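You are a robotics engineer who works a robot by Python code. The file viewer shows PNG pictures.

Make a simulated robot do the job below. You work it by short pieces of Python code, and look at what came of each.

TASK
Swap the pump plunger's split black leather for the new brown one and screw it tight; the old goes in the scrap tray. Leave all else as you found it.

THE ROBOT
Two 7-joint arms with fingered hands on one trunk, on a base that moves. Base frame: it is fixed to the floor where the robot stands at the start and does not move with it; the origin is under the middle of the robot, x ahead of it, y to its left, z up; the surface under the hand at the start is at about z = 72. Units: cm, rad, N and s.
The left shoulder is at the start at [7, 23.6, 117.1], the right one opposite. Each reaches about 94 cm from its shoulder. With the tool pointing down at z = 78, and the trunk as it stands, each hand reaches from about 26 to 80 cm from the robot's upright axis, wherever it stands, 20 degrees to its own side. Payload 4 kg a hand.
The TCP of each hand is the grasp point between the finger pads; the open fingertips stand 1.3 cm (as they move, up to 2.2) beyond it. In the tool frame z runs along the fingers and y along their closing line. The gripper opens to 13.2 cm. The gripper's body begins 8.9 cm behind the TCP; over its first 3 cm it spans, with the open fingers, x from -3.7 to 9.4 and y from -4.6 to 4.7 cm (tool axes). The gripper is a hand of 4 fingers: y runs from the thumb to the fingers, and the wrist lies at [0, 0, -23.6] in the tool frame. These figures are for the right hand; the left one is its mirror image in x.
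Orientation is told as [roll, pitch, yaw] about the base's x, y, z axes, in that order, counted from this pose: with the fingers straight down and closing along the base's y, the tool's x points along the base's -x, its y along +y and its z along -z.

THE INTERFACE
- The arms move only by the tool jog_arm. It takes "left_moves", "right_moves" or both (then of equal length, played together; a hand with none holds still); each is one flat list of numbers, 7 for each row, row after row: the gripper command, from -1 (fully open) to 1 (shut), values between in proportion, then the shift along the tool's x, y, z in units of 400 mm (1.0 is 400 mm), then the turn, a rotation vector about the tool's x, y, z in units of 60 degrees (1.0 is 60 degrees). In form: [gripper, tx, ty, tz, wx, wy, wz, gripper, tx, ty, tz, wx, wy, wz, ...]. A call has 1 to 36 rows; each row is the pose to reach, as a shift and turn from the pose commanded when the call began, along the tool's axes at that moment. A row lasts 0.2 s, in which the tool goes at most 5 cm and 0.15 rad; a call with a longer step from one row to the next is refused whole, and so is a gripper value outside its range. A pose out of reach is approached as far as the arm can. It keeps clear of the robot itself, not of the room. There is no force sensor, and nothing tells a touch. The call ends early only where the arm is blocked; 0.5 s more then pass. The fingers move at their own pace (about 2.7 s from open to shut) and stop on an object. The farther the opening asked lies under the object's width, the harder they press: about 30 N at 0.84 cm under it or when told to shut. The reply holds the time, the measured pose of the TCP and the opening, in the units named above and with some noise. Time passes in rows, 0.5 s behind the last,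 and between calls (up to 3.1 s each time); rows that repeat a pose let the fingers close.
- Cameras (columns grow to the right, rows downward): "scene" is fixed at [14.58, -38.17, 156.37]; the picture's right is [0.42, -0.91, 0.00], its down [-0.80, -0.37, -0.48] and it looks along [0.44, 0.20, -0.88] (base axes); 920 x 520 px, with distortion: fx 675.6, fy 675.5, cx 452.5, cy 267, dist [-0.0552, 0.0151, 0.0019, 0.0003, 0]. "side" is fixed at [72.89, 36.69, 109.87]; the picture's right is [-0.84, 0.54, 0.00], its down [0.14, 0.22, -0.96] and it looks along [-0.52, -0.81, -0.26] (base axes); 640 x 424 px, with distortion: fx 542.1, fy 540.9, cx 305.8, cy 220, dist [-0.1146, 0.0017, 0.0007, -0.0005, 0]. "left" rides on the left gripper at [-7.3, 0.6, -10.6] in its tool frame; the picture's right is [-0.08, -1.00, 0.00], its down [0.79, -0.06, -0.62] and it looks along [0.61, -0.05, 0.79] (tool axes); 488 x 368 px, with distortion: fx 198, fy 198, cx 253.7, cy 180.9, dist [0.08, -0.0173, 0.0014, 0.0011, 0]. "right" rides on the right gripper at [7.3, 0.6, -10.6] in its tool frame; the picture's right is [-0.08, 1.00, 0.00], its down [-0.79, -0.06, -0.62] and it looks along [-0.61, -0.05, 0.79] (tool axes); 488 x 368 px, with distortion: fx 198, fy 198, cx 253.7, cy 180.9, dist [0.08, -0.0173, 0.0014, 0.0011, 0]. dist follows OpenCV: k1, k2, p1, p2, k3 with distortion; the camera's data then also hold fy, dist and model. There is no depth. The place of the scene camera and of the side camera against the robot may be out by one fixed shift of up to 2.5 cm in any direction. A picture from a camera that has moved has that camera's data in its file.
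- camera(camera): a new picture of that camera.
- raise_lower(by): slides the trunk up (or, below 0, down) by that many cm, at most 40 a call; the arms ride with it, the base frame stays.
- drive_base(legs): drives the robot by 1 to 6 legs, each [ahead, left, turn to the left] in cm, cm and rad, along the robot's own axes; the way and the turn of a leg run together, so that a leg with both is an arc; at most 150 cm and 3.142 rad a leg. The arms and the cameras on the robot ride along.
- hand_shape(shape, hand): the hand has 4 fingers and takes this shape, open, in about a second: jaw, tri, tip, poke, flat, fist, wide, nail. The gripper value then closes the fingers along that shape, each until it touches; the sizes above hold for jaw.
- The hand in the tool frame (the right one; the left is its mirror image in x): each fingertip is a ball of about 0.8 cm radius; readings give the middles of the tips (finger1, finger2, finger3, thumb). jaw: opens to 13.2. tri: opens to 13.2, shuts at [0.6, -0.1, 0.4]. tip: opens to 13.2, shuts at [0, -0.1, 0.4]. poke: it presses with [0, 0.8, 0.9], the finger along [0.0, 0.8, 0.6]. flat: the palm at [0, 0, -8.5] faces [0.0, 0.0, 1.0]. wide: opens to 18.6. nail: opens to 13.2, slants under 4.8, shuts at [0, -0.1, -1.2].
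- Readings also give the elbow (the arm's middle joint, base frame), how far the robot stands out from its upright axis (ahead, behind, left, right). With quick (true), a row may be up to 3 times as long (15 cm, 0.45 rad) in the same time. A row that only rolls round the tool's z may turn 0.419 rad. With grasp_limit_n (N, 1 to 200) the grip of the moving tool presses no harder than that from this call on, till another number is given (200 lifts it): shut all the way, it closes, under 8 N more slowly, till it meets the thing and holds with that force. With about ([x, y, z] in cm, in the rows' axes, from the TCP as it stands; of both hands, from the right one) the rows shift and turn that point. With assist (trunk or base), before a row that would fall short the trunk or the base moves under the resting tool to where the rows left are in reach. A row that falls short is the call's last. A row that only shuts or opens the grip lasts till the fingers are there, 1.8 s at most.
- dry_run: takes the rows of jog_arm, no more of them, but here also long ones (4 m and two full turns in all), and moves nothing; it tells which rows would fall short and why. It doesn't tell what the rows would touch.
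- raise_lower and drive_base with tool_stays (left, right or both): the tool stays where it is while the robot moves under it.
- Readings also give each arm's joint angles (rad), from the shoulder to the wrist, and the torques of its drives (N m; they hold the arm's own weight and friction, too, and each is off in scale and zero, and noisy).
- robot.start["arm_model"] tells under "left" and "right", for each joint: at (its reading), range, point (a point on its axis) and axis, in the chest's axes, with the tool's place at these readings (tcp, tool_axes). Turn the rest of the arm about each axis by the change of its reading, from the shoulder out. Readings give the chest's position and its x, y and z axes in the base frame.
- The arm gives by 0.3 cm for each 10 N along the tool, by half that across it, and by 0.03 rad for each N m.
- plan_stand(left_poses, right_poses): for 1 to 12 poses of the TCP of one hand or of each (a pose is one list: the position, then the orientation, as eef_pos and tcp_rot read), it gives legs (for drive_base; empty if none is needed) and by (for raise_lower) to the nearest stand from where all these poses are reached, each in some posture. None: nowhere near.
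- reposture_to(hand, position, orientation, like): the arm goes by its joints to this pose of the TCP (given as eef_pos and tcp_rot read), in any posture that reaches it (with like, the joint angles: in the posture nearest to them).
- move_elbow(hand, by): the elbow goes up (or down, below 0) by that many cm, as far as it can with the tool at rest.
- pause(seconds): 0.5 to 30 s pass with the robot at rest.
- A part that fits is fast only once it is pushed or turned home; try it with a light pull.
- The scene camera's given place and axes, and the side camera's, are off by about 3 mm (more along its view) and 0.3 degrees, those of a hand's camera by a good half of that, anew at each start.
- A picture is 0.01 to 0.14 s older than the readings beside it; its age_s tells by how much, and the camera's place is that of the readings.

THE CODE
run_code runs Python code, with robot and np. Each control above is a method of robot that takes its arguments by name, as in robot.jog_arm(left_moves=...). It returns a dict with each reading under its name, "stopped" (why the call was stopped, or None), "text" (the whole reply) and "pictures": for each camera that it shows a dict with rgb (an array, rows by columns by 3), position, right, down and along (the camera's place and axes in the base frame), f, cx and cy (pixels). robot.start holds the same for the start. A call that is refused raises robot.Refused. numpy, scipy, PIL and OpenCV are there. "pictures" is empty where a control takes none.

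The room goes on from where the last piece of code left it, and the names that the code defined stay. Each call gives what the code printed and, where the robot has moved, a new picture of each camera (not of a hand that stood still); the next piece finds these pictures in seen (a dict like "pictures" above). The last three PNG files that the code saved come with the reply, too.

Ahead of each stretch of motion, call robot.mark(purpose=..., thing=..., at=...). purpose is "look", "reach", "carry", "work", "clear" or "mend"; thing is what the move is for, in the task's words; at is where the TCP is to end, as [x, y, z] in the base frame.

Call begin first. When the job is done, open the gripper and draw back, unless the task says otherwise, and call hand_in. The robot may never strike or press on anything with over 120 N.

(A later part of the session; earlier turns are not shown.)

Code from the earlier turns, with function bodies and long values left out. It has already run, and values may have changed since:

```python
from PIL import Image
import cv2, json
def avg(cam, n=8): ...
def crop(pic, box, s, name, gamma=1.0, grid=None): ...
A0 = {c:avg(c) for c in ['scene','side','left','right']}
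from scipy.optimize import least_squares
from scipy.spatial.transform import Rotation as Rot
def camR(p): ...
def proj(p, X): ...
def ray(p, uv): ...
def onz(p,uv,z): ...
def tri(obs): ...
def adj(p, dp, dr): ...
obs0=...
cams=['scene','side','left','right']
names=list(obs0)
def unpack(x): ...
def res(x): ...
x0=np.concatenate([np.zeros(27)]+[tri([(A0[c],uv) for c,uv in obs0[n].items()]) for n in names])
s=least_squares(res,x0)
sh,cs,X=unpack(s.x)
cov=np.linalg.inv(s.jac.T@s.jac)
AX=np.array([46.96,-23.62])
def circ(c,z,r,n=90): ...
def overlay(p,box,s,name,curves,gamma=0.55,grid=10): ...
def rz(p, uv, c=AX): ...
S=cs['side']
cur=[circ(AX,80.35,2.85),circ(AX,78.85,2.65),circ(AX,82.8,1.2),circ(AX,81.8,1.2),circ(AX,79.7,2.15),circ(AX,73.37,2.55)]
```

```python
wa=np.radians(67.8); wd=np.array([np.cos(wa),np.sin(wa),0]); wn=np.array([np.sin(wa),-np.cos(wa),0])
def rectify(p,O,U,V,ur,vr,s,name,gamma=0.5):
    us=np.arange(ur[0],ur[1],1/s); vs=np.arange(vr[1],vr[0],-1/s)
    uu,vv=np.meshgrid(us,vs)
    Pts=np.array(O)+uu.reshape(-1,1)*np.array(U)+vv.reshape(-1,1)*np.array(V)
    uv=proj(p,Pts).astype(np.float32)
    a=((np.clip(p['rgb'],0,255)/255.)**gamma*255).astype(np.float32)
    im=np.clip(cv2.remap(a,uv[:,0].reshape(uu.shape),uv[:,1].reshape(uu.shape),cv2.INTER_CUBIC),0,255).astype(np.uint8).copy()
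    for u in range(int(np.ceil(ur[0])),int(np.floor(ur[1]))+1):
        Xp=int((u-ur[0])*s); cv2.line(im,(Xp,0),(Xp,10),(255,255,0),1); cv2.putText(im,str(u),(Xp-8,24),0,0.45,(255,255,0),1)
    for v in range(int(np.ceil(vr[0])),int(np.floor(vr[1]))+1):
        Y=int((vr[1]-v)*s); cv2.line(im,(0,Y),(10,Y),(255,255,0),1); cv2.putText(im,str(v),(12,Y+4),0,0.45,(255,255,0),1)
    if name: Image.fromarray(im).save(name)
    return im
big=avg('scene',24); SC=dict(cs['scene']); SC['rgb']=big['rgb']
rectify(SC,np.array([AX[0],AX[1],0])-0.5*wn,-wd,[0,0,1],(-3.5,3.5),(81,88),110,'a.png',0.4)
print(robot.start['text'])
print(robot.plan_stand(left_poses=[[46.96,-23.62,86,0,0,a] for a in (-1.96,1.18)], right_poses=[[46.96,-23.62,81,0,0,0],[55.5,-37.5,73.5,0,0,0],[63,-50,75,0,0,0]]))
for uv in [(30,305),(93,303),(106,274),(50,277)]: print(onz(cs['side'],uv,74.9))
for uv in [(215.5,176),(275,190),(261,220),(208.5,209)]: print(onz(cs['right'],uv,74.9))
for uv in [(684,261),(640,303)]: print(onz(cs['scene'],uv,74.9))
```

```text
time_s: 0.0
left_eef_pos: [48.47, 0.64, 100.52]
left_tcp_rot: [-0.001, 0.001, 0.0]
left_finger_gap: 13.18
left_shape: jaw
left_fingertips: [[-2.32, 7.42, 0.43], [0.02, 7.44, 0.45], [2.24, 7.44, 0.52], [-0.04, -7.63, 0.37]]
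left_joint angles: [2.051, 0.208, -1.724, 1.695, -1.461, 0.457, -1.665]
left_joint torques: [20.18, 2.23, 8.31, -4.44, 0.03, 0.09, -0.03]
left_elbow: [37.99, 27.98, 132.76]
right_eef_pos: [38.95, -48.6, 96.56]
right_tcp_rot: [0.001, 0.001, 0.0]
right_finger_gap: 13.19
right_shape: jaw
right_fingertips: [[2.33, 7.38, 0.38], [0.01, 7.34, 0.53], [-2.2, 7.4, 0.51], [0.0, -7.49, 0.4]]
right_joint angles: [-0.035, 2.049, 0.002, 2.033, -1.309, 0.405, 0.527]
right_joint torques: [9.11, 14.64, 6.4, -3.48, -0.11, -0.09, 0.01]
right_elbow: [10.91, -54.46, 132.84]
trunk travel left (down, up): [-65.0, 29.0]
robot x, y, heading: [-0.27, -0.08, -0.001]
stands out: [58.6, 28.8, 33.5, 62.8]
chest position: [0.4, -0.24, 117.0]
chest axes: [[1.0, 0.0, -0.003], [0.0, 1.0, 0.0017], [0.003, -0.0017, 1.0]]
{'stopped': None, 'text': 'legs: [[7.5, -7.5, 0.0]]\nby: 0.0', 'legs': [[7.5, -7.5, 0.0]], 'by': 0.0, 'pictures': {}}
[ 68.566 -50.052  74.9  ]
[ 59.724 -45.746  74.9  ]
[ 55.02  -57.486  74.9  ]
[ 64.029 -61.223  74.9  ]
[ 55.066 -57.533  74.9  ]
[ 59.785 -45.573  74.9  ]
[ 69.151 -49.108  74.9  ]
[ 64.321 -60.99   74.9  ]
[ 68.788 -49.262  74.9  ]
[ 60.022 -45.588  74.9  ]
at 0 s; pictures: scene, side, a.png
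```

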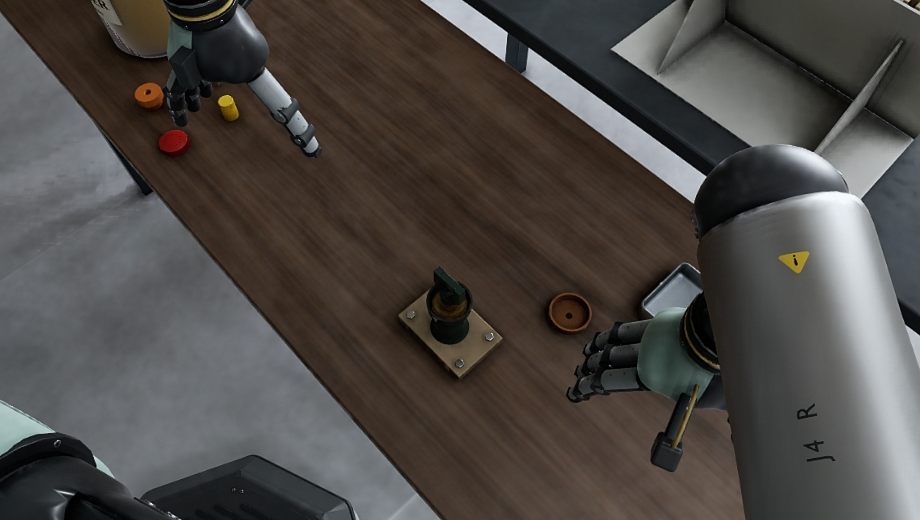

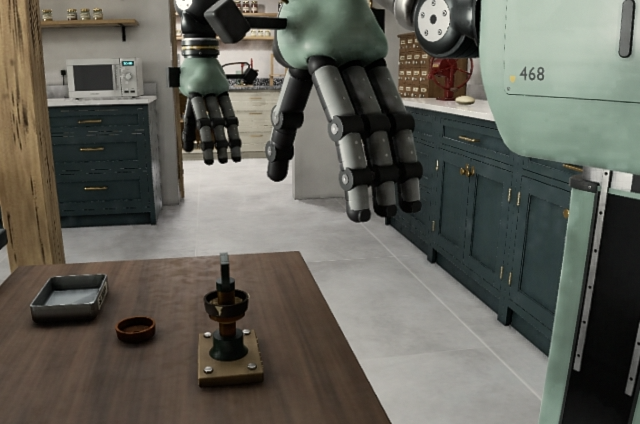

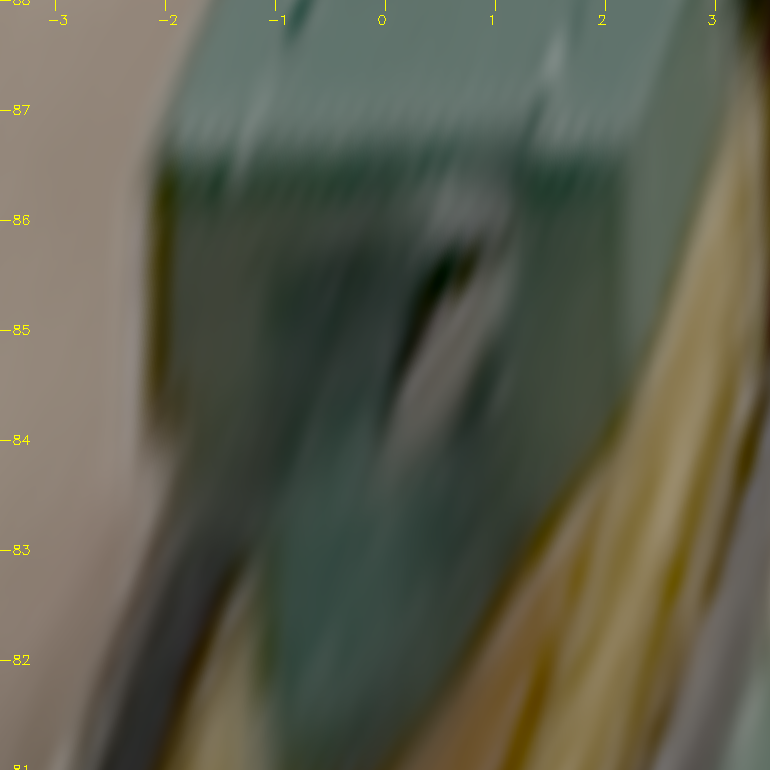

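```python
R0=np.diag([-1.,1.,-1.])
def Rrpy(r): return Rot.from_euler('xyz',r).as_matrix()@R0
def Ryaw(a): return Rrpy([0,0,a])
def readings(n=10,cam='side'):
    rs=[robot.camera(camera=cam) for _ in range(n)]
    out={}
    for k in rs[0]:
        if k in('text','pictures','stopped') : continue
        try: out[k]=np.mean([np.array(r[k],float) for r in rs],0); out[k+'_sd']=np.std([np.array(r[k],float) for r in rs],0)
        except Exception: out[k]=rs[0][k]
    return out
r=robot.camera(camera='side'); print(r.keys()); print(r['text'])
```

```text
dict_keys(['stopped', 'text', 'taken', 'pictures'])
taken
at 0 s; pictures: none, as the robot has not moved
```

```python
st=robot.start
CMD={h:{'p':np.array(st[h+'_eef_pos'],float),'R':Ryaw(0),'g':-1.0} for h in('left','right')}
def mkrows(h,poses,base=None):
    # poses: list of (g,p,R); rotation vectors are kept continuous
    b=base or CMD[h]; rows=[]; prev=np.zeros(3)
    for g,p,R in poses:
        t=b['R'].T@(np.array(p)-b['p'])/40.
        w=Rot.from_matrix(b['R'].T@R).as_rotvec(); n=np.linalg.norm(w)
        ax=w/n if n>1e-6 else (prev/np.linalg.norm(prev) if np.linalg.norm(prev)>1e-6 else np.array([0,0,1.]))
        w=min([ax*(n+2*np.pi*k) for k in(-2,-1,0,1,2)],key=lambda v:np.linalg.norm(v-prev)); prev=w
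        rows+=[float(g),*map(float,t),*map(float,w/(np.pi/3))]
    return rows
def lin(p0,p1,y0,y1,g0,g1,n):
    return [(g0+(g1-g0)*k/n,np.array(p0)+(np.array(p1)-np.array(p0))*k/n,Ryaw(y0+(y1-y0)*k/n)) for k in range(1,n+1)]
def dry(h,poses):
    r=robot.dry_run(**{h+'_moves':mkrows(h,poses)}); print(r['text']); return r
G=np.array([AX[0],AX[1],86.5]); H=G+[0,0,4]
y0=np.radians(-112.2)
r=dry('left',lin(CMD['left']['p'],H,0,y0,-1,0.3,14)+[(0.3,G,Ryaw(y0))]+lin(G,G,y0,y0+2*np.pi,1,1,16))
print(r.keys())
y1=np.radians(67.8)
r=dry('left',lin(CMD['left']['p'],H,0,y1,-1,0.3,9)+[(0.3,G,Ryaw(y1))]+lin(G,G,y1,y1+np.pi,1,1,16))
TR=np.array([62.0,-53.3,76.0])
r=dry('right',lin(CMD['right']['p'],[47,-23.6,81],0,0,-1,0.3,8)+lin([47,-23.6,88],TR,0,0,0,0,8)+lin(TR,[55.5,-37.5,73.5],0,0,0,0,5))
```

```text
left hand would fall short: row 11, 12, 13, 14, 15, 16, 17, 18, 19, 20, 21, 22, 23, 24, 25, 26, 27, 28, 29, 30, 31 (row 11: the arm would meet the robot's body; short by 1.8 cm and 0.14 rad; no clear posture reaches the last pose from here; it does with the base -7.1 cm ahead and -7.1 to the left; it does with the tool turned by [-0.105, -0.244, 0.0] rad about the base axes; with assist the robot looks for a place from which the rows are in reach)
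left fingertips at the last pose, as now bent (base frame): [[52.9, -28.6, 86.0], [53.7, -26.5, 86.0], [54.6, -24.3, 86.0], [39.9, -20.8, 86.1]]
dict_keys(['stopped', 'text', 'left hand would fall short', 'left fingertips at the last pose, as now bent (base frame)', 'pictures'])
left hand would fall short: row 8, 9, 10, 11, 12, 13, 14, 15, 16, 17, 18, 19, 20, 21, 22, 23, 24, 25, 26 (row 8: joint 2, 5 at its end (1 is at the shoulder); short by 1.1 cm and 0.052 rad; no clear posture reaches the last pose from here; it does with the base -7.1 cm ahead and -7.1 to the left; it does with the tool turned by [-0.105, -0.244, 0.0] rad about the base axes; with assist the robot looks for a place from which the rows are in reach)
left fingertips at the last pose, as now bent (base frame): [[52.9, -28.6, 86.0], [53.7, -26.5, 86.0], [54.6, -24.3, 86.0], [39.9, -20.8, 86.1]]
right hand would fall short: row 15, 16, 17, 18, 19 (row 15: joint 1, 2 at its end (1 is at the shoulder); short by 0.5 cm and 0.0 rad; another posture of the arm reaches the last pose; with assist the robot looks for a place from which the rows are in reach)
right fingertips at the last pose, as now bent (base frame): [[53.0, -30.0, 73.1], [55.3, -30.0, 73.1], [57.6, -30.0, 73.1], [55.3, -44.9, 73.2]]
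at 0 s; pictures: scene, side
```

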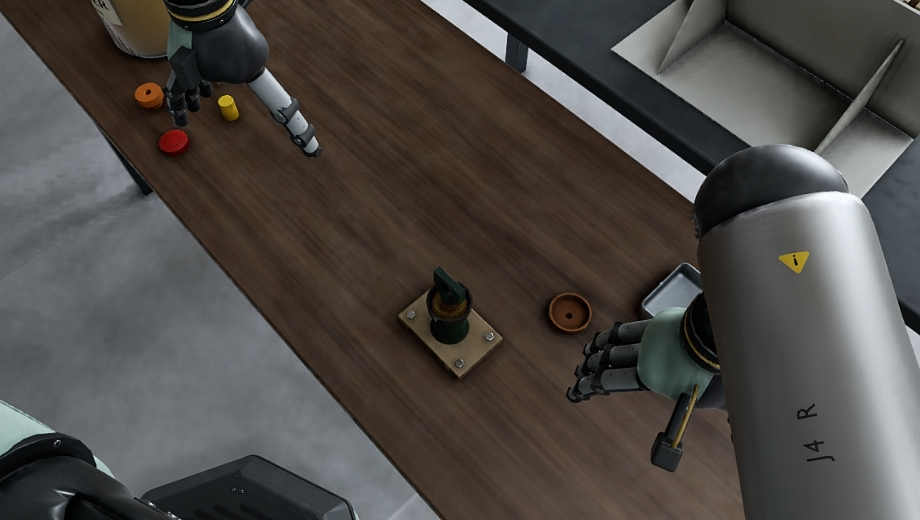

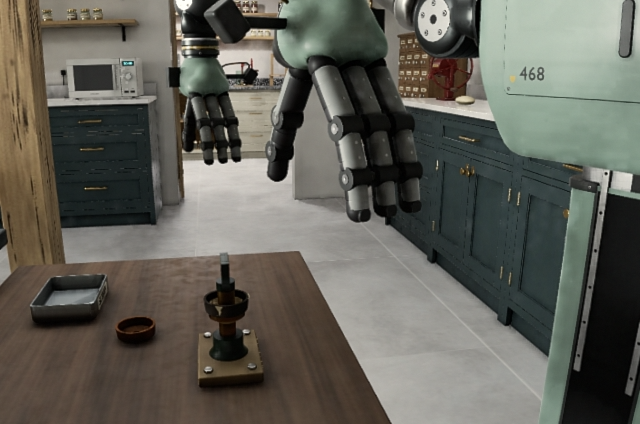

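```python
AM=robot.start['arm_model']
def fk(h,q,pts=False):
    m=AM[h]; R=np.eye(3); t=np.zeros(3); P=[]; Z=[]
    for i in range(7):
        a=np.array(m['axis'][i],float); a/=np.linalg.norm(a); p=np.array(m['point'][i],float)
        P.append(R@p+t); Z.append(R@a)
        Ri=Rot.from_rotvec(a*(q[i]-m['at'][i])).as_matrix()
        t=t+R@(p-Ri@p); R=R@Ri
    T=R@np.array(m['tcp'])+t; RT=R@np.array(m['tool_axes']).T
    return (T,RT,np.array(P),np.array(Z)) if pts else (T,RT)
def ik(h,p,R,q0,wm=0.02):
    rg=np.array(AM[h]['range']); mid=rg.mean(1); hw=(rg[:,1]-rg[:,0])/2
    def f(q):
        T,RT=fk(h,q); 
        return np.concatenate([(T-p),30*Rot.from_matrix(RT@R.T).as_rotvec(), wm*((q-mid)/hw)[:6]**4*10])
    s=least_squares(f,np.clip(q0,rg[:,0]+1e-3,rg[:,1]-1e-3),bounds=(rg[:,0],rg[:,1]))
    return s.x,np.linalg.norm(s.fun[:6]),np.min(np.minimum(s.x-rg[:,0],rg[:,1]-s.x)[:6])
e=[onz(cs['scene'],uv,72.15) for uv in [(0,22),(160,195),(441,519)]]; print('near edge',e)
print('far edge',[onz(cs['scene'],uv,72.15) for uv in [(422,0),(695,203)]])
print('leg',onz(cs['scene'],(146,191),0), 'base corner',[onz(cs['scene'],uv,25) for uv in [(143,495),(252,456),(348,500)]])
print('end',[onz(cs['side'],uv,72.15) for uv in [(300,251),(18,266),(392,423)]])
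for sx,sy,hd,dz in [(0,0,-0.39,0),(0,0,-0.55,0),(3,-8,-0.39,0),(3,-12,-0.39,0),(3,-12,-0.39,8),(0,-12,-0.39,0),(5,-20,-0.2,0),(5,-20,0,0)]:
    Rb=Rot.from_euler('z',hd).as_matrix(); c=np.array([sx,sy,117+dz])+Rb@np.array([0.65,-0.15,0])
    print('stand',sx,sy,hd,dz)
    for h,p,yw in [('left',G,0),('left',G+[0,0,8],0),('left',G+[0,20,8],0),('right',np.array([47,-23.6,81]),0),('right',np.array([47,-23.6,87]),0),('right',TR,0),('right',np.array([55.5,-37.5,73.5]),0)]:
        q,er,mg=ik(h,Rb.T@(p-c),Rb.T@Ryaw(yw),np.array(AM[h]['at']))
        print('  ',h,p,np.round(q,2),round(er,2),round(mg,2),np.round(Rb@fk(h,q,True)[2][3]+c))
```

```text
near edge [array([67.905, 76.794, 72.15 ]), array([48.708, 25.586, 72.15 ]), array([ 24.574, -32.884,  72.15 ])]
far edge [array([104.163,   8.34 ,  72.15 ]), array([ 81.13 , -48.485,  72.15 ])]
leg [77.922 85.878  0.   ] base corner [array([10.427, 23.412, 25.   ]), array([25.524,  8.56 , 25.   ]), array([ 26.19 , -12.201,  25.   ])]
end [array([ 15.048, -56.766,  72.15 ]), array([ 68.252, -79.014,  72.15 ]), array([37.735, -1.381, 72.15 ])]
stand 0 0 -0.39 0
   left [ 46.96 -23.62  86.5 ] [ 1.93 -0.01 -2.06  1.5  -1.1   0.39 -1.24] 0.0 0.36 [ 45.   4. 128.]
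   left [ 46.96 -23.62  94.5 ] [ 2.12 -0.01 -2.07  1.52 -1.1   0.57 -1.22] 0.0 0.37 [ 43.   5. 134.]
   left [46.96 -3.62 94.5 ] [ 2.23  0.54 -2.11  2.12 -1.15  0.39 -1.25] 0.0 0.32 [ 45.  24. 135.]
   right [ 47.  -23.6  81. ] [-1.15  2.57  0.95  2.01 -0.86  0.12  1.01] 10.74 0.0 [ 18. -51. 128.]
   right [ 47.  -23.6  87. ] [-1.15  2.57  1.11  1.99 -1.02  0.19  1.02] 8.95 0.0 [ 18. -51. 128.]
   right [ 62.  -53.3  76. ] [-1.15  2.57  0.59  1.43 -0.59  0.33  0.55] 15.11 0.0 [ 18. -51. 127.]
   right [ 55.5 -37.5  73.5] [-1.15  2.57  0.68  1.74 -0.63  0.18  0.75] 13.75 0.0 [ 18. -51. 127.]
stand 0 0 -0.55 0
   left [ 46.96 -23.62  86.5 ] [ 1.95  0.21 -2.09  1.68 -1.1   0.33 -1.14] 0.0 0.36 [ 49.   3. 129.]
   left [ 46.96 -23.62  94.5 ] [ 2.14  0.2  -2.1   1.7  -1.1   0.51 -1.13] 0.0 0.36 [ 46.   4. 134.]
   left [46.96 -3.62 94.5 ] [ 2.3   0.76 -2.16  2.26 -1.21  0.36 -1.19] 0.0 0.25 [ 48.  24. 134.]
   right [ 47.  -23.6  81. ] [-1.15  2.57  1.    2.06 -0.79  0.1   0.91] 16.27 0.0 [ 10. -53. 128.]
   right [ 47.  -23.6  87. ] [-1.15  2.57  1.14  2.04 -0.92  0.17  0.94] 14.52 0.0 [ 10. -53. 128.]
   right [ 62.  -53.3  76. ] [-1.15  2.57  0.72  1.54 -0.59  0.24  0.49] 21.33 0.0 [  9. -53. 127.]
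   right [ 55.5 -37.5  73.5] [-1.15  2.57  0.77  1.81 -0.61  0.13  0.67] 19.81 0.0 [  9. -53. 127.]
stand 3 -8 -0.39 0
   left [ 46.96 -23.62  86.5 ] [ 1.98  0.19 -2.05  1.86 -1.08  0.28 -1.11] 0.0 0.39 [ 50.   2. 130.]
   left [ 46.96 -23.62  94.5 ] [ 2.18  0.2  -2.04  1.89 -1.08  0.47 -1.09] 0.0 0.39 [ 47.   4. 136.]
   left [46.96 -3.62 94.5 ] [ 2.31  0.78 -2.13  2.36 -1.21  0.35 -1.26] 0.0 0.15 [ 46.  24. 134.]
   right [ 47.  -23.6  81. ] [-1.15  2.57  1.    2.16 -0.83  0.08  1.14] 13.59 0.0 [ 21. -59. 128.]
   right [ 47.  -23.6  87. ] [-1.15  2.57  1.16  2.14 -0.98  0.16  1.19] 11.81 0.0 [ 21. -59. 129.]
   right [ 62.  -53.3  76. ] [-1.15  2.57  0.66  1.57 -0.65  0.27  0.64] 13.45 0.0 [ 21. -59. 127.]
   right [ 55.5 -37.5  73.5] [-1.15  2.57  0.74  1.88 -0.65  0.11  0.86] 14.4 0.0 [ 21. -59. 127.]
stand 3 -12 -0.39 0
   left [ 46.96 -23.62  86.5 ] [ 1.99  0.3  -2.06  1.98 -1.09  0.24 -1.11] 0.0 0.38 [ 51.   2. 130.]
   left [ 46.96 -23.62  94.5 ] [ 2.2   0.31 -2.04  2.   -1.09  0.43 -1.1 ] 0.0 0.38 [ 48.   4. 136.]
   left [46.96 -3.62 94.5 ] [ 2.37  0.91 -2.18  2.42 -1.26  0.35 -1.34] 0.0 0.1 [ 45.  24. 132.]
   right [ 47.  -23.6  81. ] [-1.15  2.57  1.02  2.2  -0.8   0.07  1.19] 15.95 0.0 [ 21. -63. 128.]
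   right [ 47.  -23.6  87. ] [-1.15  2.57  1.18  2.18 -0.94  0.15  1.23] 14.18 0.0 [ 21. -63. 129.]
   right [ 62.  -53.3  76. ] [-1.15  2.57  0.7   1.63 -0.66  0.24  0.69] 14.05 0.0 [ 21. -63. 127.]
   right [ 55.5 -37.5  73.5] [-1.15  2.57  0.77  1.94 -0.65  0.09  0.91] 15.97 0.0 [ 21. -63. 127.]
stand 3 -12 -0.39 8
   left [ 46.96 -23.62  86.5 ] [ 1.78  0.29 -2.07  1.9  -1.1   0.05 -1.18] 0.0 0.37 [ 53.   1. 131.]
   left [ 46.96 -23.62  94.5 ] [ 1.99  0.3  -2.06  1.98 -1.09  0.24 -1.11] 0.0 0.38 [ 51.   2. 138.]
   left [46.96 -3.62 94.5 ] [ 2.09  0.92 -2.17  2.39 -1.23  0.09 -1.36] 0.0 0.12 [ 48.  23. 135.]
   right [ 47.  -23.6  81. ] [-1.15  2.57  0.84  2.2  -0.64 -0.02  1.11] 19.27 0.0 [ 21. -63. 136.]
   right [ 47.  -23.6  87. ] [-1.15  2.57  0.98  2.2  -0.76  0.04  1.17] 16.68 0.0 [ 21. -63. 136.]
   right [ 62.  -53.3  76. ] [-1.15  2.57  0.56  1.69 -0.5   0.17  0.71] 18.18 0.0 [ 21. -64. 135.]
   right [ 55.5 -37.5  73.5] [-1.15  2.57  0.63  1.96 -0.5   0.03  0.88] 20.39 0.0 [ 21. -63. 135.]
stand 0 -12 -0.39 0
   left [ 46.96 -23.62  86.5 ] [ 1.98  0.32 -2.08  1.9  -1.1   0.26 -1.21] 0.0 0.37 [ 48.   3. 129.]
   left [ 46.96 -23.62  94.5 ] [ 2.18  0.32 -2.08  1.92 -1.1   0.45 -1.19] 0.0 0.37 [ 45.   4. 135.]
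   left [46.96 -3.62 94.5 ] [ 2.35  0.9  -2.21  2.31 -1.27  0.34 -1.44] 0.0 0.2 [ 42.  24. 132.]
   right [ 47.  -23.6  81. ] [-1.15  2.57  1.02  2.15 -0.79  0.08  1.15] 17.19 0.0 [ 18. -63. 128.]
   right [ 47.  -23.6  87. ] [-1.15  2.57  1.17  2.14 -0.91  0.15  1.19] 15.43 0.0 [ 18. -63. 129.]
   right [ 62.  -53.3  76. ] [-1.15  2.57  0.71  1.61 -0.64  0.24  0.68] 16.09 0.0 [ 18. -63. 127.]
   right [ 55.5 -37.5  73.5] [-1.15  2.57  0.78  1.9  -0.63  0.1   0.89] 17.65 0.0 [ 18. -63. 128.]
stand 5 -20 -0.2 0
   left [ 46.96 -23.62  86.5 ] [ 2.    0.28 -2.04  2.07 -1.08  0.21 -1.19] 0.0 0.39 [ 49.   2. 130.]
   left [ 46.96 -23.62  94.5 ] [ 2.21  0.3  -2.    2.1  -1.07  0.42 -1.17] 0.0 0.39 [ 46.   4. 136.]
   left [46.96 -3.62 94.5 ] [ 2.36  0.9  -2.18  2.4  -1.26  0.35 -1.54] 0.0 0.11 [ 39.  23. 132.]
   right [ 47.  -23.6  81. ] [-1.15  2.57  1.03  2.25 -0.82  0.05  1.42] 14.74 0.0 [ 32. -66. 128.]
   right [ 47.  -23.6  87. ] [-1.15  2.57  1.19  2.25 -0.96  0.14  1.48] 12.95 0.0 [ 32. -66. 129.]
   right [ 62.  -53.3  76. ] [-1.15  2.57  0.65  1.68 -0.71  0.24  0.88] 7.6 0.0 [ 32. -67. 127.]
   right [ 55.5 -37.5  73.5] [-1.15  2.57  0.74  2.   -0.68  0.06  1.13] 12.2 0.0 [ 32. -67. 127.]
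stand 5 -20 0 0
   left [ 46.96 -23.62  86.5 ] [ 1.99  0.04 -2.    1.89 -1.06  0.28 -1.31] 0.0 0.41 [ 45.   2. 130.]
   left [ 46.96 -23.62  94.5 ] [ 2.19  0.07 -1.96  1.92 -1.05  0.47 -1.29] 0.0 0.42 [ 41.   3. 136.]
   left [46.96 -3.62 94.5 ] [ 2.26  0.62 -2.1   2.23 -1.16  0.37 -1.6 ] 0.0 0.28 [ 36.  22. 135.]
   right [ 47.  -23.6  81. ] [-1.15  2.57  0.98  2.23 -0.9   0.05  1.58] 8.92 0.0 [ 41. -60. 128.]
   right [ 47.  -23.6  87. ] [-1.15  2.57  1.16  2.23 -1.06  0.15  1.64] 7.07 0.0 [ 41. -60. 129.]
   right [ 62.  -53.3  76. ] [-1.15  2.57  0.46  1.59 -0.68  0.33  0.97] 0.72 0.0 [ 41. -61. 127.]
   right [ 55.5 -37.5  73.5] [-1.15  2.57  0.63  1.97 -0.7   0.07  1.26] 5.69 0.0 [ 41. -61. 127.]
at 0 s; pictures: none, as the robot has not moved
```

```python
rng=np.random.default_rng(0)
def multi(h,p,R,n=25):
    rg=np.array(AM[h]['range']); out=[]
    for i in range(n):
        q,er,mg=ik(h,p,R,rng.uniform(rg[:,0],rg[:,1]))
        if er<0.1 and not any(np.abs(q-o[0])[:6].max()<0.3 for o in out): out.append((q,mg))
    return sorted(out,key=lambda o:-o[1])
for sx,sy,hd,dz in [(2,-6,-0.39,0),(7.5,-7.5,0,0)]:
    Rb=Rot.from_euler('z',hd).as_matrix(); c=np.array([sx,sy,117+dz])+Rb@np.array([0.65,-0.15,0])
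    print('stand',sx,sy,hd,dz)
    for h,p,yw in [('left',G,0),('right',np.array([47,-23.6,81]),0),('right',TR,0),('right',np.array([55.5,-37.5,73.5]),0),('right',np.array([50,-50,92]),0)]:
        for q,mg in multi(h,Rb.T@(p-c),Rb.T@Ryaw(yw),14):
            print('  ',h,p,np.round(q,2),round(mg,2),np.round(Rb@fk(h,q,True)[2][3]+c))
```

```text
stand 2 -6 -0.39 0
   left [ 46.96 -23.62  86.5 ] [ 1.97  0.14 -2.05  1.77 -1.08  0.31 -1.14] 0.38 [ 49.   3. 129.]
   right [ 47.  -23.6  81. ] [ 1.82  0.1  -2.05  1.69 -1.09  0.2   1.19] 0.38 [ 31. -44. 124.]
   right [ 62.  -53.3  76. ] [ 1.1   0.04 -0.01  0.44 -0.74 -1.52 -1.25] 0.4 [ 29. -44. 104.]
   right [ 62.  -53.3  76. ] [ 1.03 -0.09 -0.06  0.56  0.59 -1.59 -2.44] 0.31 [ 30. -39. 102.]
   right [ 55.5 -37.5  73.5] [ 1.57  0.17 -2.04  1.13 -1.14  0.2   0.62] 0.33 [ 31. -47. 116.]
   right [ 55.5 -37.5  73.5] [ 0.56 -0.1  -0.36  1.31  0.36 -1.89 -1.95] 0.12 [ 21. -34.  90.]
   right [ 50 -50  92] [ 2.05  0.47 -2.22  1.45 -1.2   0.47  0.54] 0.27 [ 22. -54. 130.]
   right [ 50 -50  92] [ 2.19 -0.4   2.51  1.51  0.94  0.6   1.72] 0.0 [ 30. -30. 134.]
stand 7.5 -7.5 0 0
   left [ 46.96 -23.62  86.5 ] [ 1.94 -0.29 -1.91  1.58 -1.12  0.35 -1.25] 0.11 [ 45.   3. 128.]
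   right [ 47.  -23.6  81. ] [ 1.86  0.62 -2.1   2.24 -1.15 -0.03  1.55] 0.27 [ 44. -49. 124.]
   right [ 62.  -53.3  76. ] [ 1.7  -0.08  2.12  1.42  1.05  0.21  1.78] 0.33 [ 50. -31. 120.]
   right [ 62.  -53.3  76. ] [ 1.64  1.   -2.02  1.39 -1.19  0.11  0.4 ] 0.27 [ 36. -59. 117.]
   right [ 62.  -53.3  76. ] [-1.12  2.38  0.34  1.49 -0.68  0.39  0.71] 0.03 [ 39. -54. 126.]
   right [ 55.5 -37.5  73.5] [ 1.59  0.91 -2.01  1.83 -1.16 -0.09  0.9 ] 0.31 [ 38. -57. 116.]
   right [ 55.5 -37.5  73.5] [ 1.92 -0.35  2.54  1.89  0.69  0.09  1.73] 0.03 [ 47. -21. 126.]
   right [ 55.5 -37.5  73.5] [-1.15  2.51  0.47  1.89 -0.68  0.1   1.1 ] 0.0 [ 42. -50. 126.]
   right [ 50 -50  92] [-0.37  2.19  0.15  2.07 -1.04  0.36  0.77] 0.38 [ 25. -59. 135.]
   right [ 50 -50  92] [ 2.29 -0.21  2.19  2.09  0.85  0.41  1.33] 0.2 [ 42. -26. 138.]
   right [ 50 -50  92] [ 2.43  1.25 -2.41  2.03 -1.47  0.22  0.68] 0.0 [ 25. -63. 125.]
at 0 s; pictures: none, as the robot has not moved
```

```python
LAST={}
def show(r,keys=('eef_pos','tcp_rot','finger_gap','fingertips','joint angles','joint torques'),hands=('left','right')):
    print('t',r.get('time_s'),'stopped',r.get('stopped'), 'base',r.get('robot x, y, heading'),'chest',r.get('chest position'))
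    for h in hands:
        for k in keys: print(' ',h,k,r.get(h+'_'+k))
robot.mark(purpose='reach',thing='wing nut on the pump plunger',at=[46.96,-23.62,86.5])
r=robot.drive_base(legs=[[5.6,-8.2,-0.3]])
print(r['text']); LAST=r
```

```text
time_s: 1.8
left_eef_pos: [50.82, -23.31, 100.33]
left_tcp_rot: [0.005, 0.003, -0.308]
left_finger_gap: 13.18
left_shape: jaw
left_fingertips: [[-2.32, 7.42, 0.43], [0.02, 7.44, 0.45], [2.24, 7.44, 0.52], [-0.04, -7.63, 0.37]]
left_joint angles: [2.051, 0.204, -1.726, 1.691, -1.461, 0.459, -1.667]
left_joint torques: [20.52, 2.26, 8.84, -4.14, -0.03, -0.08, -0.08]
left_elbow: [48.86, 5.86, 132.78]
right_eef_pos: [26.75, -67.29, 96.41]
right_tcp_rot: [0.004, 0.005, -0.305]
right_finger_gap: 13.19
right_shape: jaw
right_fingertips: [[2.33, 7.38, 0.38], [0.01, 7.34, 0.53], [-2.2, 7.4, 0.51], [0.0, -7.49, 0.4]]
right_joint angles: [-0.037, 2.049, 0.002, 2.032, -1.309, 0.407, 0.525]
right_joint torques: [9.46, 15.25, 6.98, -3.19, -0.17, -0.06, 0.05]
right_elbow: [-1.93, -64.19, 132.83]
trunk travel left (down, up): [-65.0, 29.0]
robot x, y, heading: [4.39, -8.99, -0.302]
stands out: [58.6, 28.8, 33.3, 62.9]
chest position: [4.56, -9.52, 117.02]
chest axes: [[0.9536, -0.3012, -0.0032], [0.3012, 0.9536, 0.0028], [0.0022, -0.0036, 1.0]]
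at 2 s; pictures: scene, right, left, side
```

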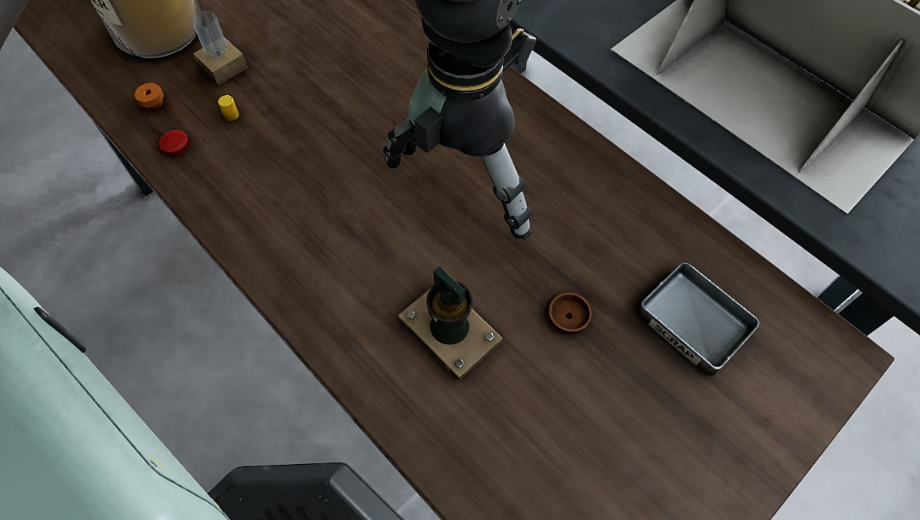

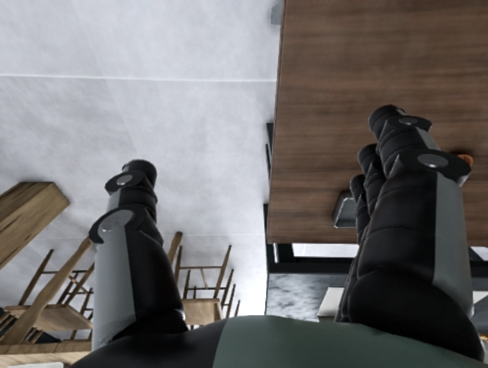

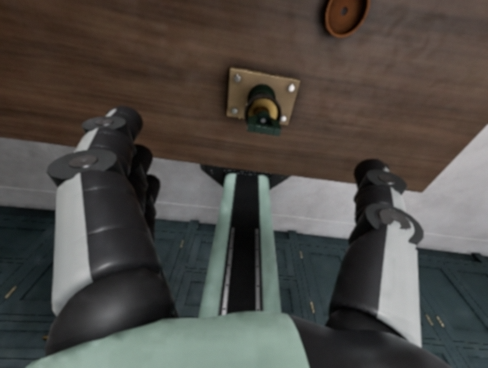

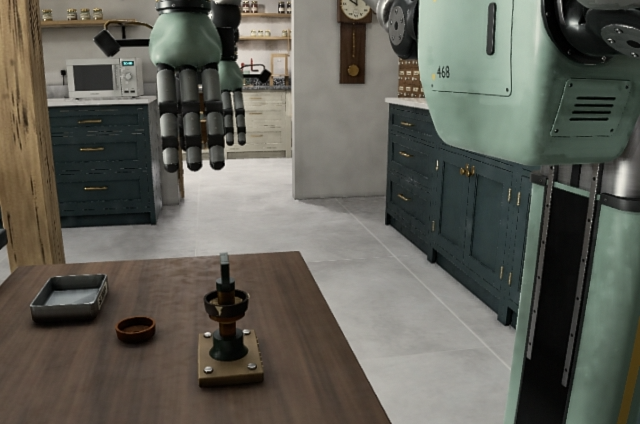

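```python
A1={c:avg(c,12) for c in ['scene','side','left','right']}
print(A1['left']['position'],seen['left']['position'])
x=s.x
def cal(c,p,x=None):
    x=XC if x is None else x
    i=cams.index(c); q=adj(p,x[3+6*i:6+6*i],x[6+6*i:9+6*i])
    if c in('scene','side'): q['position']=q['position']+x[:3]
    return q
XC=s.x[:27].copy(); X0=dict(X)
L1=cal('left',A1['left'])
overlay(L1,(218,60,308,145),11,'a.png',[np.array([X0[n] for n in names]),circ(AX,81.3,2.85)],0.5)
crop(A1['left'],(315,0,380,45),12,'b.png',0.6,10)
print({n:np.round(proj(L1,X0[n])[0],1).tolist() for n in names})
for h in('left','right'):
    CMD[h]['p']=np.array(LAST[h+'_eef_pos'],float); CMD[h]['R']=Rrpy(LAST[h+'_tcp_rot'])
yc=-0.305
r=dry('left',lin(CMD['left']['p'],H,yc,y0,-1,0.3,12)+[(0.3,G,Ryaw(y0))]+lin(G,G,y0,y0+2*np.pi,1,1,18))
r=dry('left',lin(CMD['left']['p'],H,yc,y1,-1,0.3,11)+[(0.3,G,Ryaw(y1))]+lin(G,G,y1,y1+np.pi*1.2,1,1,24))
r=dry('right',lin(CMD['right']['p'],[47,-40,88],yc,yc,-1,0.3,10))
```

```text
[ 57.72 -24.97 111.08] [ 57.72 -24.97 111.08]
{'A': [232.6, 109.6], 'B': [282.3, 117.5], 'C': [290.3, 86.5], 'D': [235.8, 76.7], 'cA': [225.7, 114.3], 'cB': [286.4, 123.7], 'cC': [299.2, 79.0], 'cD': [228.8, 66.1], 'hole': [343.5, 8.8], 'rim': [346.0, 8.6], 'wL': [246.1, 126.1], 'wR': [278.6, 131.0]}
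left hand would fall short: row 31 (row 31: joint 5, 7 at its end (1 is at the shoulder); short by 0.1 cm and 0.07 rad; another posture of the arm reaches the last pose; with assist the robot looks for a place from which the rows are in reach)
left fingertips at the last pose, as now bent (base frame): [[52.8, -28.5, 86.2], [53.7, -26.3, 86.2], [54.5, -24.2, 86.2], [39.8, -20.7, 86.3]]
left hand would fall short: row 32, 33, 34, 35, 36 (row 32: joint 5, 7 at its end (1 is at the shoulder); short by 0.1 cm and 0.07 rad; another posture of the arm reaches the last pose; with assist the robot looks for a place from which the rows are in reach)
left fingertips at the last pose, as now bent (base frame): [[54.5, -24.0, 86.2], [54.0, -21.8, 86.2], [53.4, -19.5, 86.2], [39.4, -25.4, 86.3]]
every row is in reach
right fingertips at the last pose, as now bent (base frame): [[47.0, -32.1, 87.6], [49.2, -32.7, 87.6], [51.4, -33.4, 87.6], [44.7, -47.0, 87.8]]
at 2 s; pictures: scene, side, a.png, b.png
```

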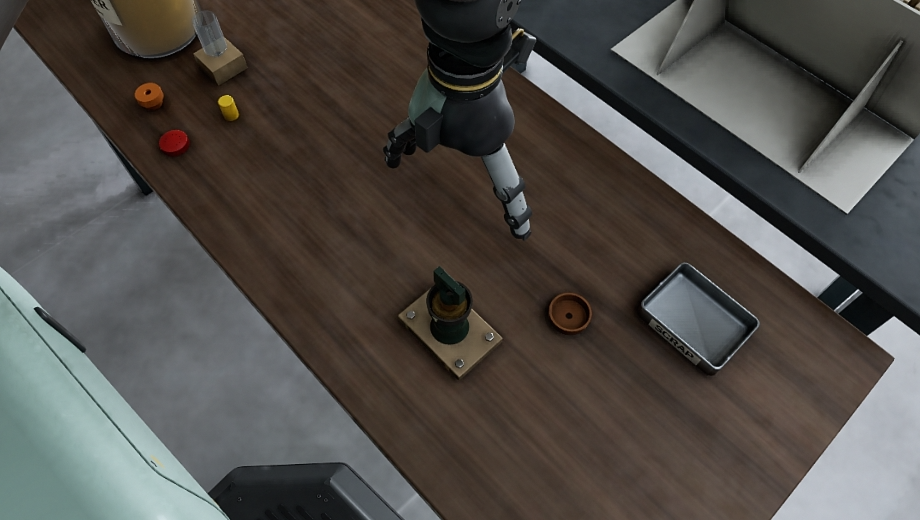

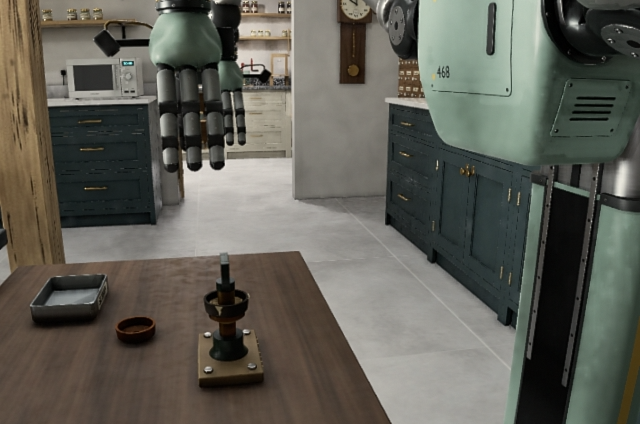

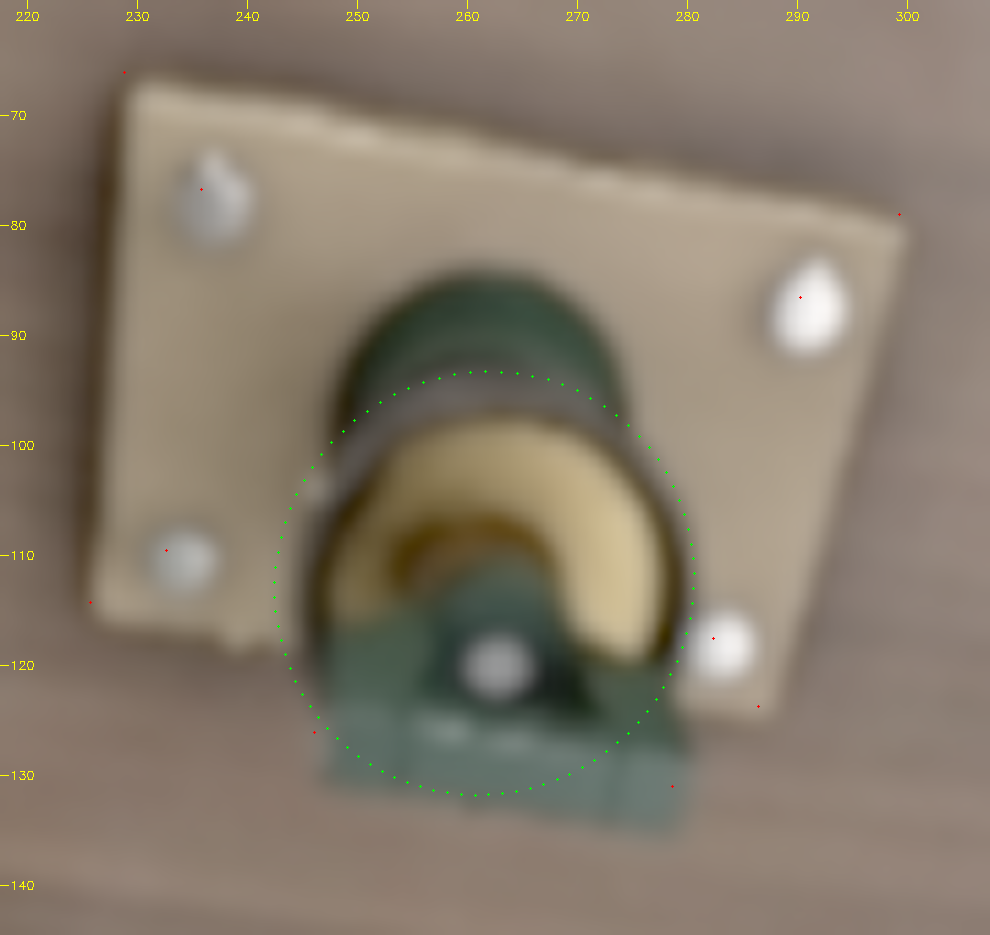

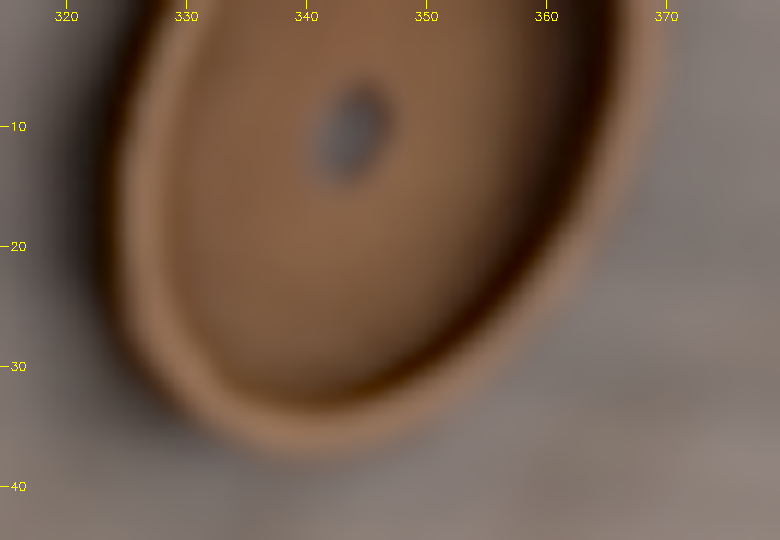

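```python
VIEWS={c:(c,A0[c]) for c in cams}
OBS={n:dict(v) for n,v in obs0.items()}
VIEWS['L1']=('left',A1['left'])
for n,uv in {'A':(234.2,110.6),'B':(283.4,118.4),'C':(291.1,87.9),'D':(237.1,78.2),'cA':(226.3,115.7),'cB':(287.6,125.0),'cC':(300.2,80.2),'cD':(229.4,66.9),'hole':(343.9,10.4),'wL':(247.0,127.3),'wR':(280.0,132.3)}.items(): OBS[n]['L1']=uv
OBS['stud']={'L1':(262.8,120.1),'scene':(448.9,292.0)}
def bundle(extra=None,verbose=True):
    global XC,X0,VC
    nm=[n for n in OBS if len(OBS[n])>1]; hv=[v for v in VIEWS if VIEWS[v][0] in('left','right')]
    def un(x):
        vc={}
        for v,(c,p) in VIEWS.items():
            q=cal(c,p,x)
            if v in hv:
                k=27+6*hv.index(v); q=adj(q,x[k:k+3],x[k+3:k+6])
            vc[v]=q
        return vc,dict(zip(nm,x[27+6*len(hv):].reshape(-1,3)))
    def rs(x):
        vc,X=un(x); r=[x[:3]/1.5]
        for i,c in enumerate(cams):
            k=1 if c in('scene','side') else 0.6
            r+=[x[3+6*i:6+6*i]/(0.25*k),x[6+6*i:9+6*i]/(0.004*k)]
        for j in range(len(hv)): r+=[x[27+6*j:30+6*j]/0.04,x[30+6*j:33+6*j]/0.002]
        for n in nm:
            for v,uv in OBS[n].items(): r.append((proj(vc[v],X[n])[0]-uv)/0.5)
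        r.append(np.array([X[n][2]-X['A'][2] for n in 'BCD'])/0.03)
        r.append(np.array([X['c'+n][2]-X['cA'][2] for n in 'BCD'])/0.03)
        if extra: r.append(extra(vc,X))
        return np.concatenate(r)
    x0=np.concatenate([XC,np.zeros(6*len(hv))]+[X0[n] if n in X0 else tri([(cal(VIEWS[v][0],VIEWS[v][1]),uv) for v,uv in OBS[n].items()]) for n in nm])
    s=least_squares(rs,x0); XC=s.x[:27].copy(); VC,X0=un(s.x)
    if verbose:
        print('cost',round(s.cost,1),'shift',XC[:3]); print(XC[3:].reshape(4,6))
        for n in nm: print(n,X0[n],max(np.abs(proj(VC[v],X0[n])[0]-uv).max() for v,uv in OBS[n].items()).round(1))
    print('centre',np.mean([X0[n] for n in 'ABCD'],0),np.mean([X0['c'+n] for n in 'ABCD'],0),(X0['wL']+X0['wR'])/2)
bundle()
r=dry('left',lin(CMD['left']['p'],H,yc,y0,-1,0.3,12)+[(0.3,G,Ryaw(y0))]+lin(G,G,y0,y0-np.radians(60),1,1,12))
```

```text
cost 10.2 shift [-0.308 -0.871 -0.562]
[[ 0.017  0.109 -0.104  0.001 -0.     0.001]
 [-0.07   0.081 -0.089  0.003 -0.001 -0.   ]
 [-0.062  0.08   0.082  0.001  0.001 -0.001]
 [ 0.006  0.07   0.028  0.    -0.    -0.001]]
A [ 46.15  -18.275  73.796] 0.5
B [ 42.583 -27.028  73.798] 0.2
C [ 47.575 -29.051  73.801] 0.2
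D [ 51.152 -20.378  73.794] 0.2
cA [ 45.476 -16.628  73.39 ] 0.5
cB [ 41.003 -27.674  73.391] 0.4
cC [ 48.268 -30.695  73.392] 0.2
cD [ 52.843 -19.588  73.391] 0.6
hole [ 55.43  -37.492  72.566] 0.2
rim [ 55.424 -37.47   73.678] 0.4
wL [ 47.683 -21.618  86.588] 0.2
wR [ 46.046 -25.619  86.588] 0.2
stud [ 46.916 -23.617  83.427] 0.1
centre [ 46.865 -23.683  73.797] [ 46.897 -23.646  73.391] [ 46.864 -23.618  86.588]
left hand would fall short: row 17, 18, 19, 20, 21, 22, 23, 24, 25 (row 17: joint 3, 7 at its end (1 is at the shoulder); short by 0.1 cm and 0.087 rad; another posture of the arm reaches the last pose; with assist the robot looks for a place from which the rows are in reach)
left fingertips at the last pose, as now bent (base frame): [[45.5, -31.2, 86.2], [47.8, -30.9, 86.2], [50.1, -30.6, 86.2], [45.8, -16.0, 86.3]]
at 2 s; pictures: scene, side
```

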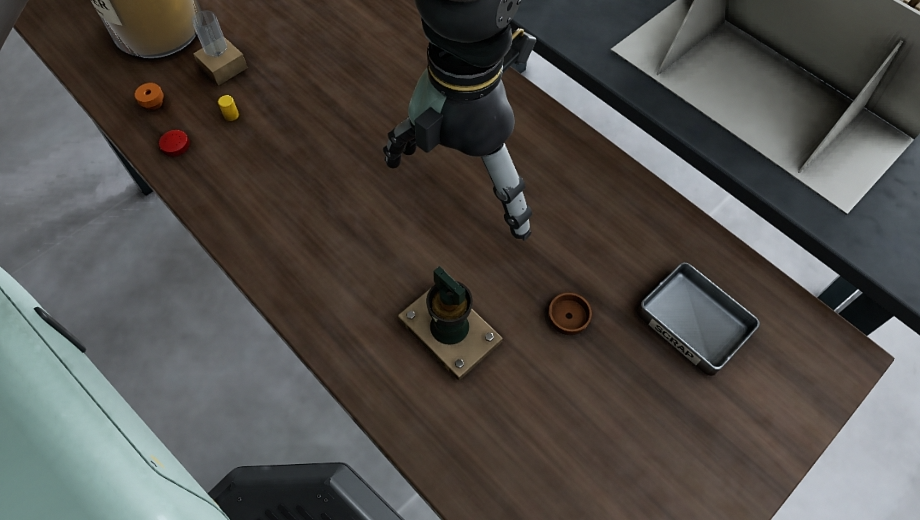

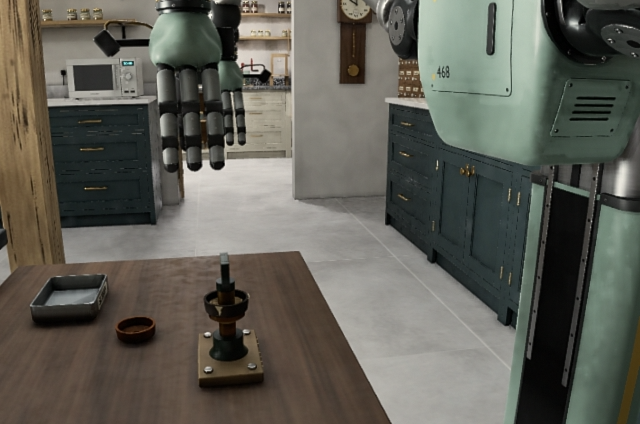

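```python
AX=np.array([46.87,-23.64])
LOG=[]
def play(left=None,right=None,**kw):
    global LAST
    args={}
    if left and right:
        n=max(len(left),len(right)); left=left+[left[-1]]*(n-len(left)); right=right+[right[-1]]*(n-len(right))
    for h,ps in(('left',left),('right',right)):
        if ps: args[h+'_moves']=mkrows(h,ps)
    r=robot.jog_arm(**args,**kw); LAST=r
    for h,ps in(('left',left),('right',right)):
        if ps:
            g,p,R=ps[-1]; CMD[h]={'p':np.array(p,float),'R':R,'g':g}
            pm=np.array(r[h+'_eef_pos']); Rm=Rrpy(r[h+'_tcp_rot'])
            print(h,'t',r['time_s'],'pos',pm,'err',pm-p,'roterr',Rot.from_matrix(Rm@R.T).as_rotvec(),'gap',r[h+'_finger_gap'])
            print('   q',r[h+'_joint angles'],'tau',r[h+'_joint torques']); print('   tips',r[h+'_fingertips'])
    if r['stopped']: print('STOPPED',r['stopped']); print(r['text'])
    LOG.append({k:v for k,v in r.items() if k!='pictures'})
    return r
def ease(n):
    t=np.arange(1,n+1)/n; return t*0.55+0.45*(3*t**2-2*t**3)
def slerp(Ra,Rb,u): return Rot.from_rotvec(Rot.from_matrix(Rb@Ra.T).as_rotvec()*u).as_matrix()@Ra
def move(h,p1,R1,g1,n,frm=None,gfast=1.0):
    g0,p0,Ra=frm if frm else (CMD[h]['g'],CMD[h]['p'],CMD[h]['R'])
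    return [(g0+(g1-g0)*min(1,(k+1)/n*gfast),np.array(p0)+(np.array(p1)-np.array(p0))*u,slerp(Ra,R1,u)) for k,u in enumerate(ease(n))]
robot.mark(purpose='reach',thing='wing nut on the pump plunger',at=[AX[0],AX[1],86.5])
r=play(left=move('left',[AX[0],AX[1],89.6],Ryaw(y0),0.45,14,gfast=1.3))
```

```text
left t 5.7 pos [ 46.71 -23.48  89.68] err [-0.16  0.16  0.08] roterr [ 0.    -0.002  0.001] gap 3.7
   q [2.159, 0.082, -2.119, 1.901, -0.925, 0.4, -3.004] tau [18.95, 3.7, 6.27, -4.85, 0.0, -0.08, -0.02]
   tips [[-2.28, 2.68, 0.53], [0.01, 2.58, 0.47], [2.28, 2.58, 0.44], [-0.07, -2.78, 0.31]]
at 6 s; pictures: scene, left, side
```

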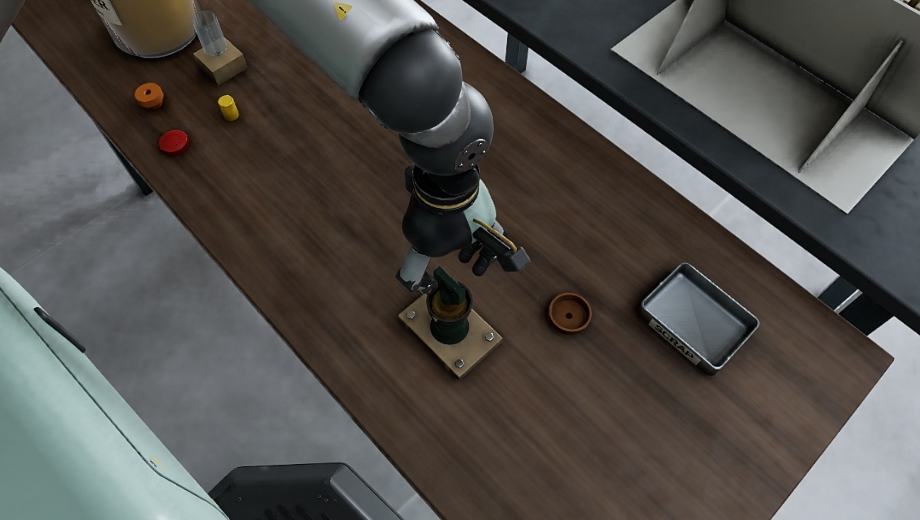

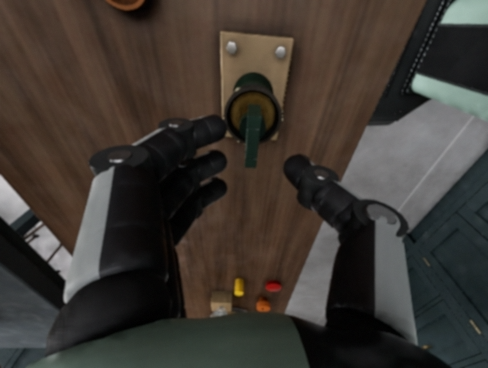

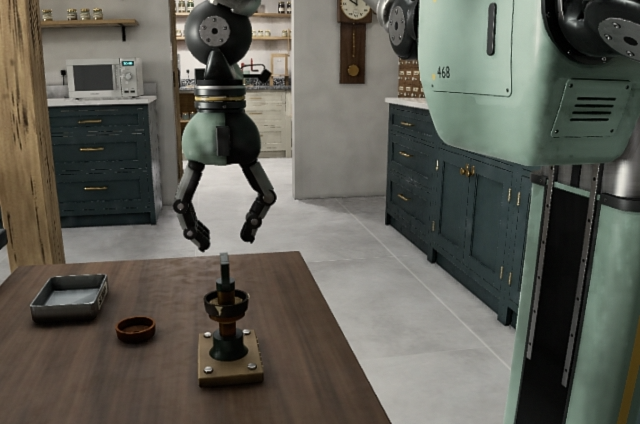

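```python
A2={c:avg(c,10) for c in ['scene','side','left']}
L2=cal('left',A2['left'])
overlay(L2,(195,20,315,190),7,'a.png',[np.array([X0[n] for n in names]),circ(AX,81.3,2.85)],0.5)
print({n:np.round(proj(L2,X0[n])[0],1).tolist() for n in names})
def tipsw(r,h): return np.array(r[h+'_eef_pos'])+np.array(r[h+'_fingertips'])@Rrpy(r[h+'_tcp_rot']).T
def ball(p,c,rad=0.8):
    d=c-p['position']; d/=np.linalg.norm(d); a=np.cross(d,[0,0,1.]); a/=np.linalg.norm(a); b=np.cross(d,a)
    t=np.linspace(0,2*np.pi,40)[:,None]; return c+rad*(np.cos(t)*a+np.sin(t)*b)
S2=cal('side',A2['side'])
overlay(S2,(165,180,285,325),8,'b.png',[ball(S2,c) for c in tipsw(LAST,'left')],0.5)
```

```text
{'A': [268.7, 132.3], 'B': [279.7, 51.6], 'C': [231.0, 47.1], 'D': [230.6, 129.1], 'cA': [275.8, 139.8], 'cB': [292.4, 38.4], 'cC': [219.4, 30.6], 'cD': [222.2, 136.2], 'hole': [119.6, -31.8], 'rim': [113.4, -34.0], 'wL': [249.3, 166.9], 'wR': [253.3, 115.9]}
at 6 s; pictures: a.png, b.png
```

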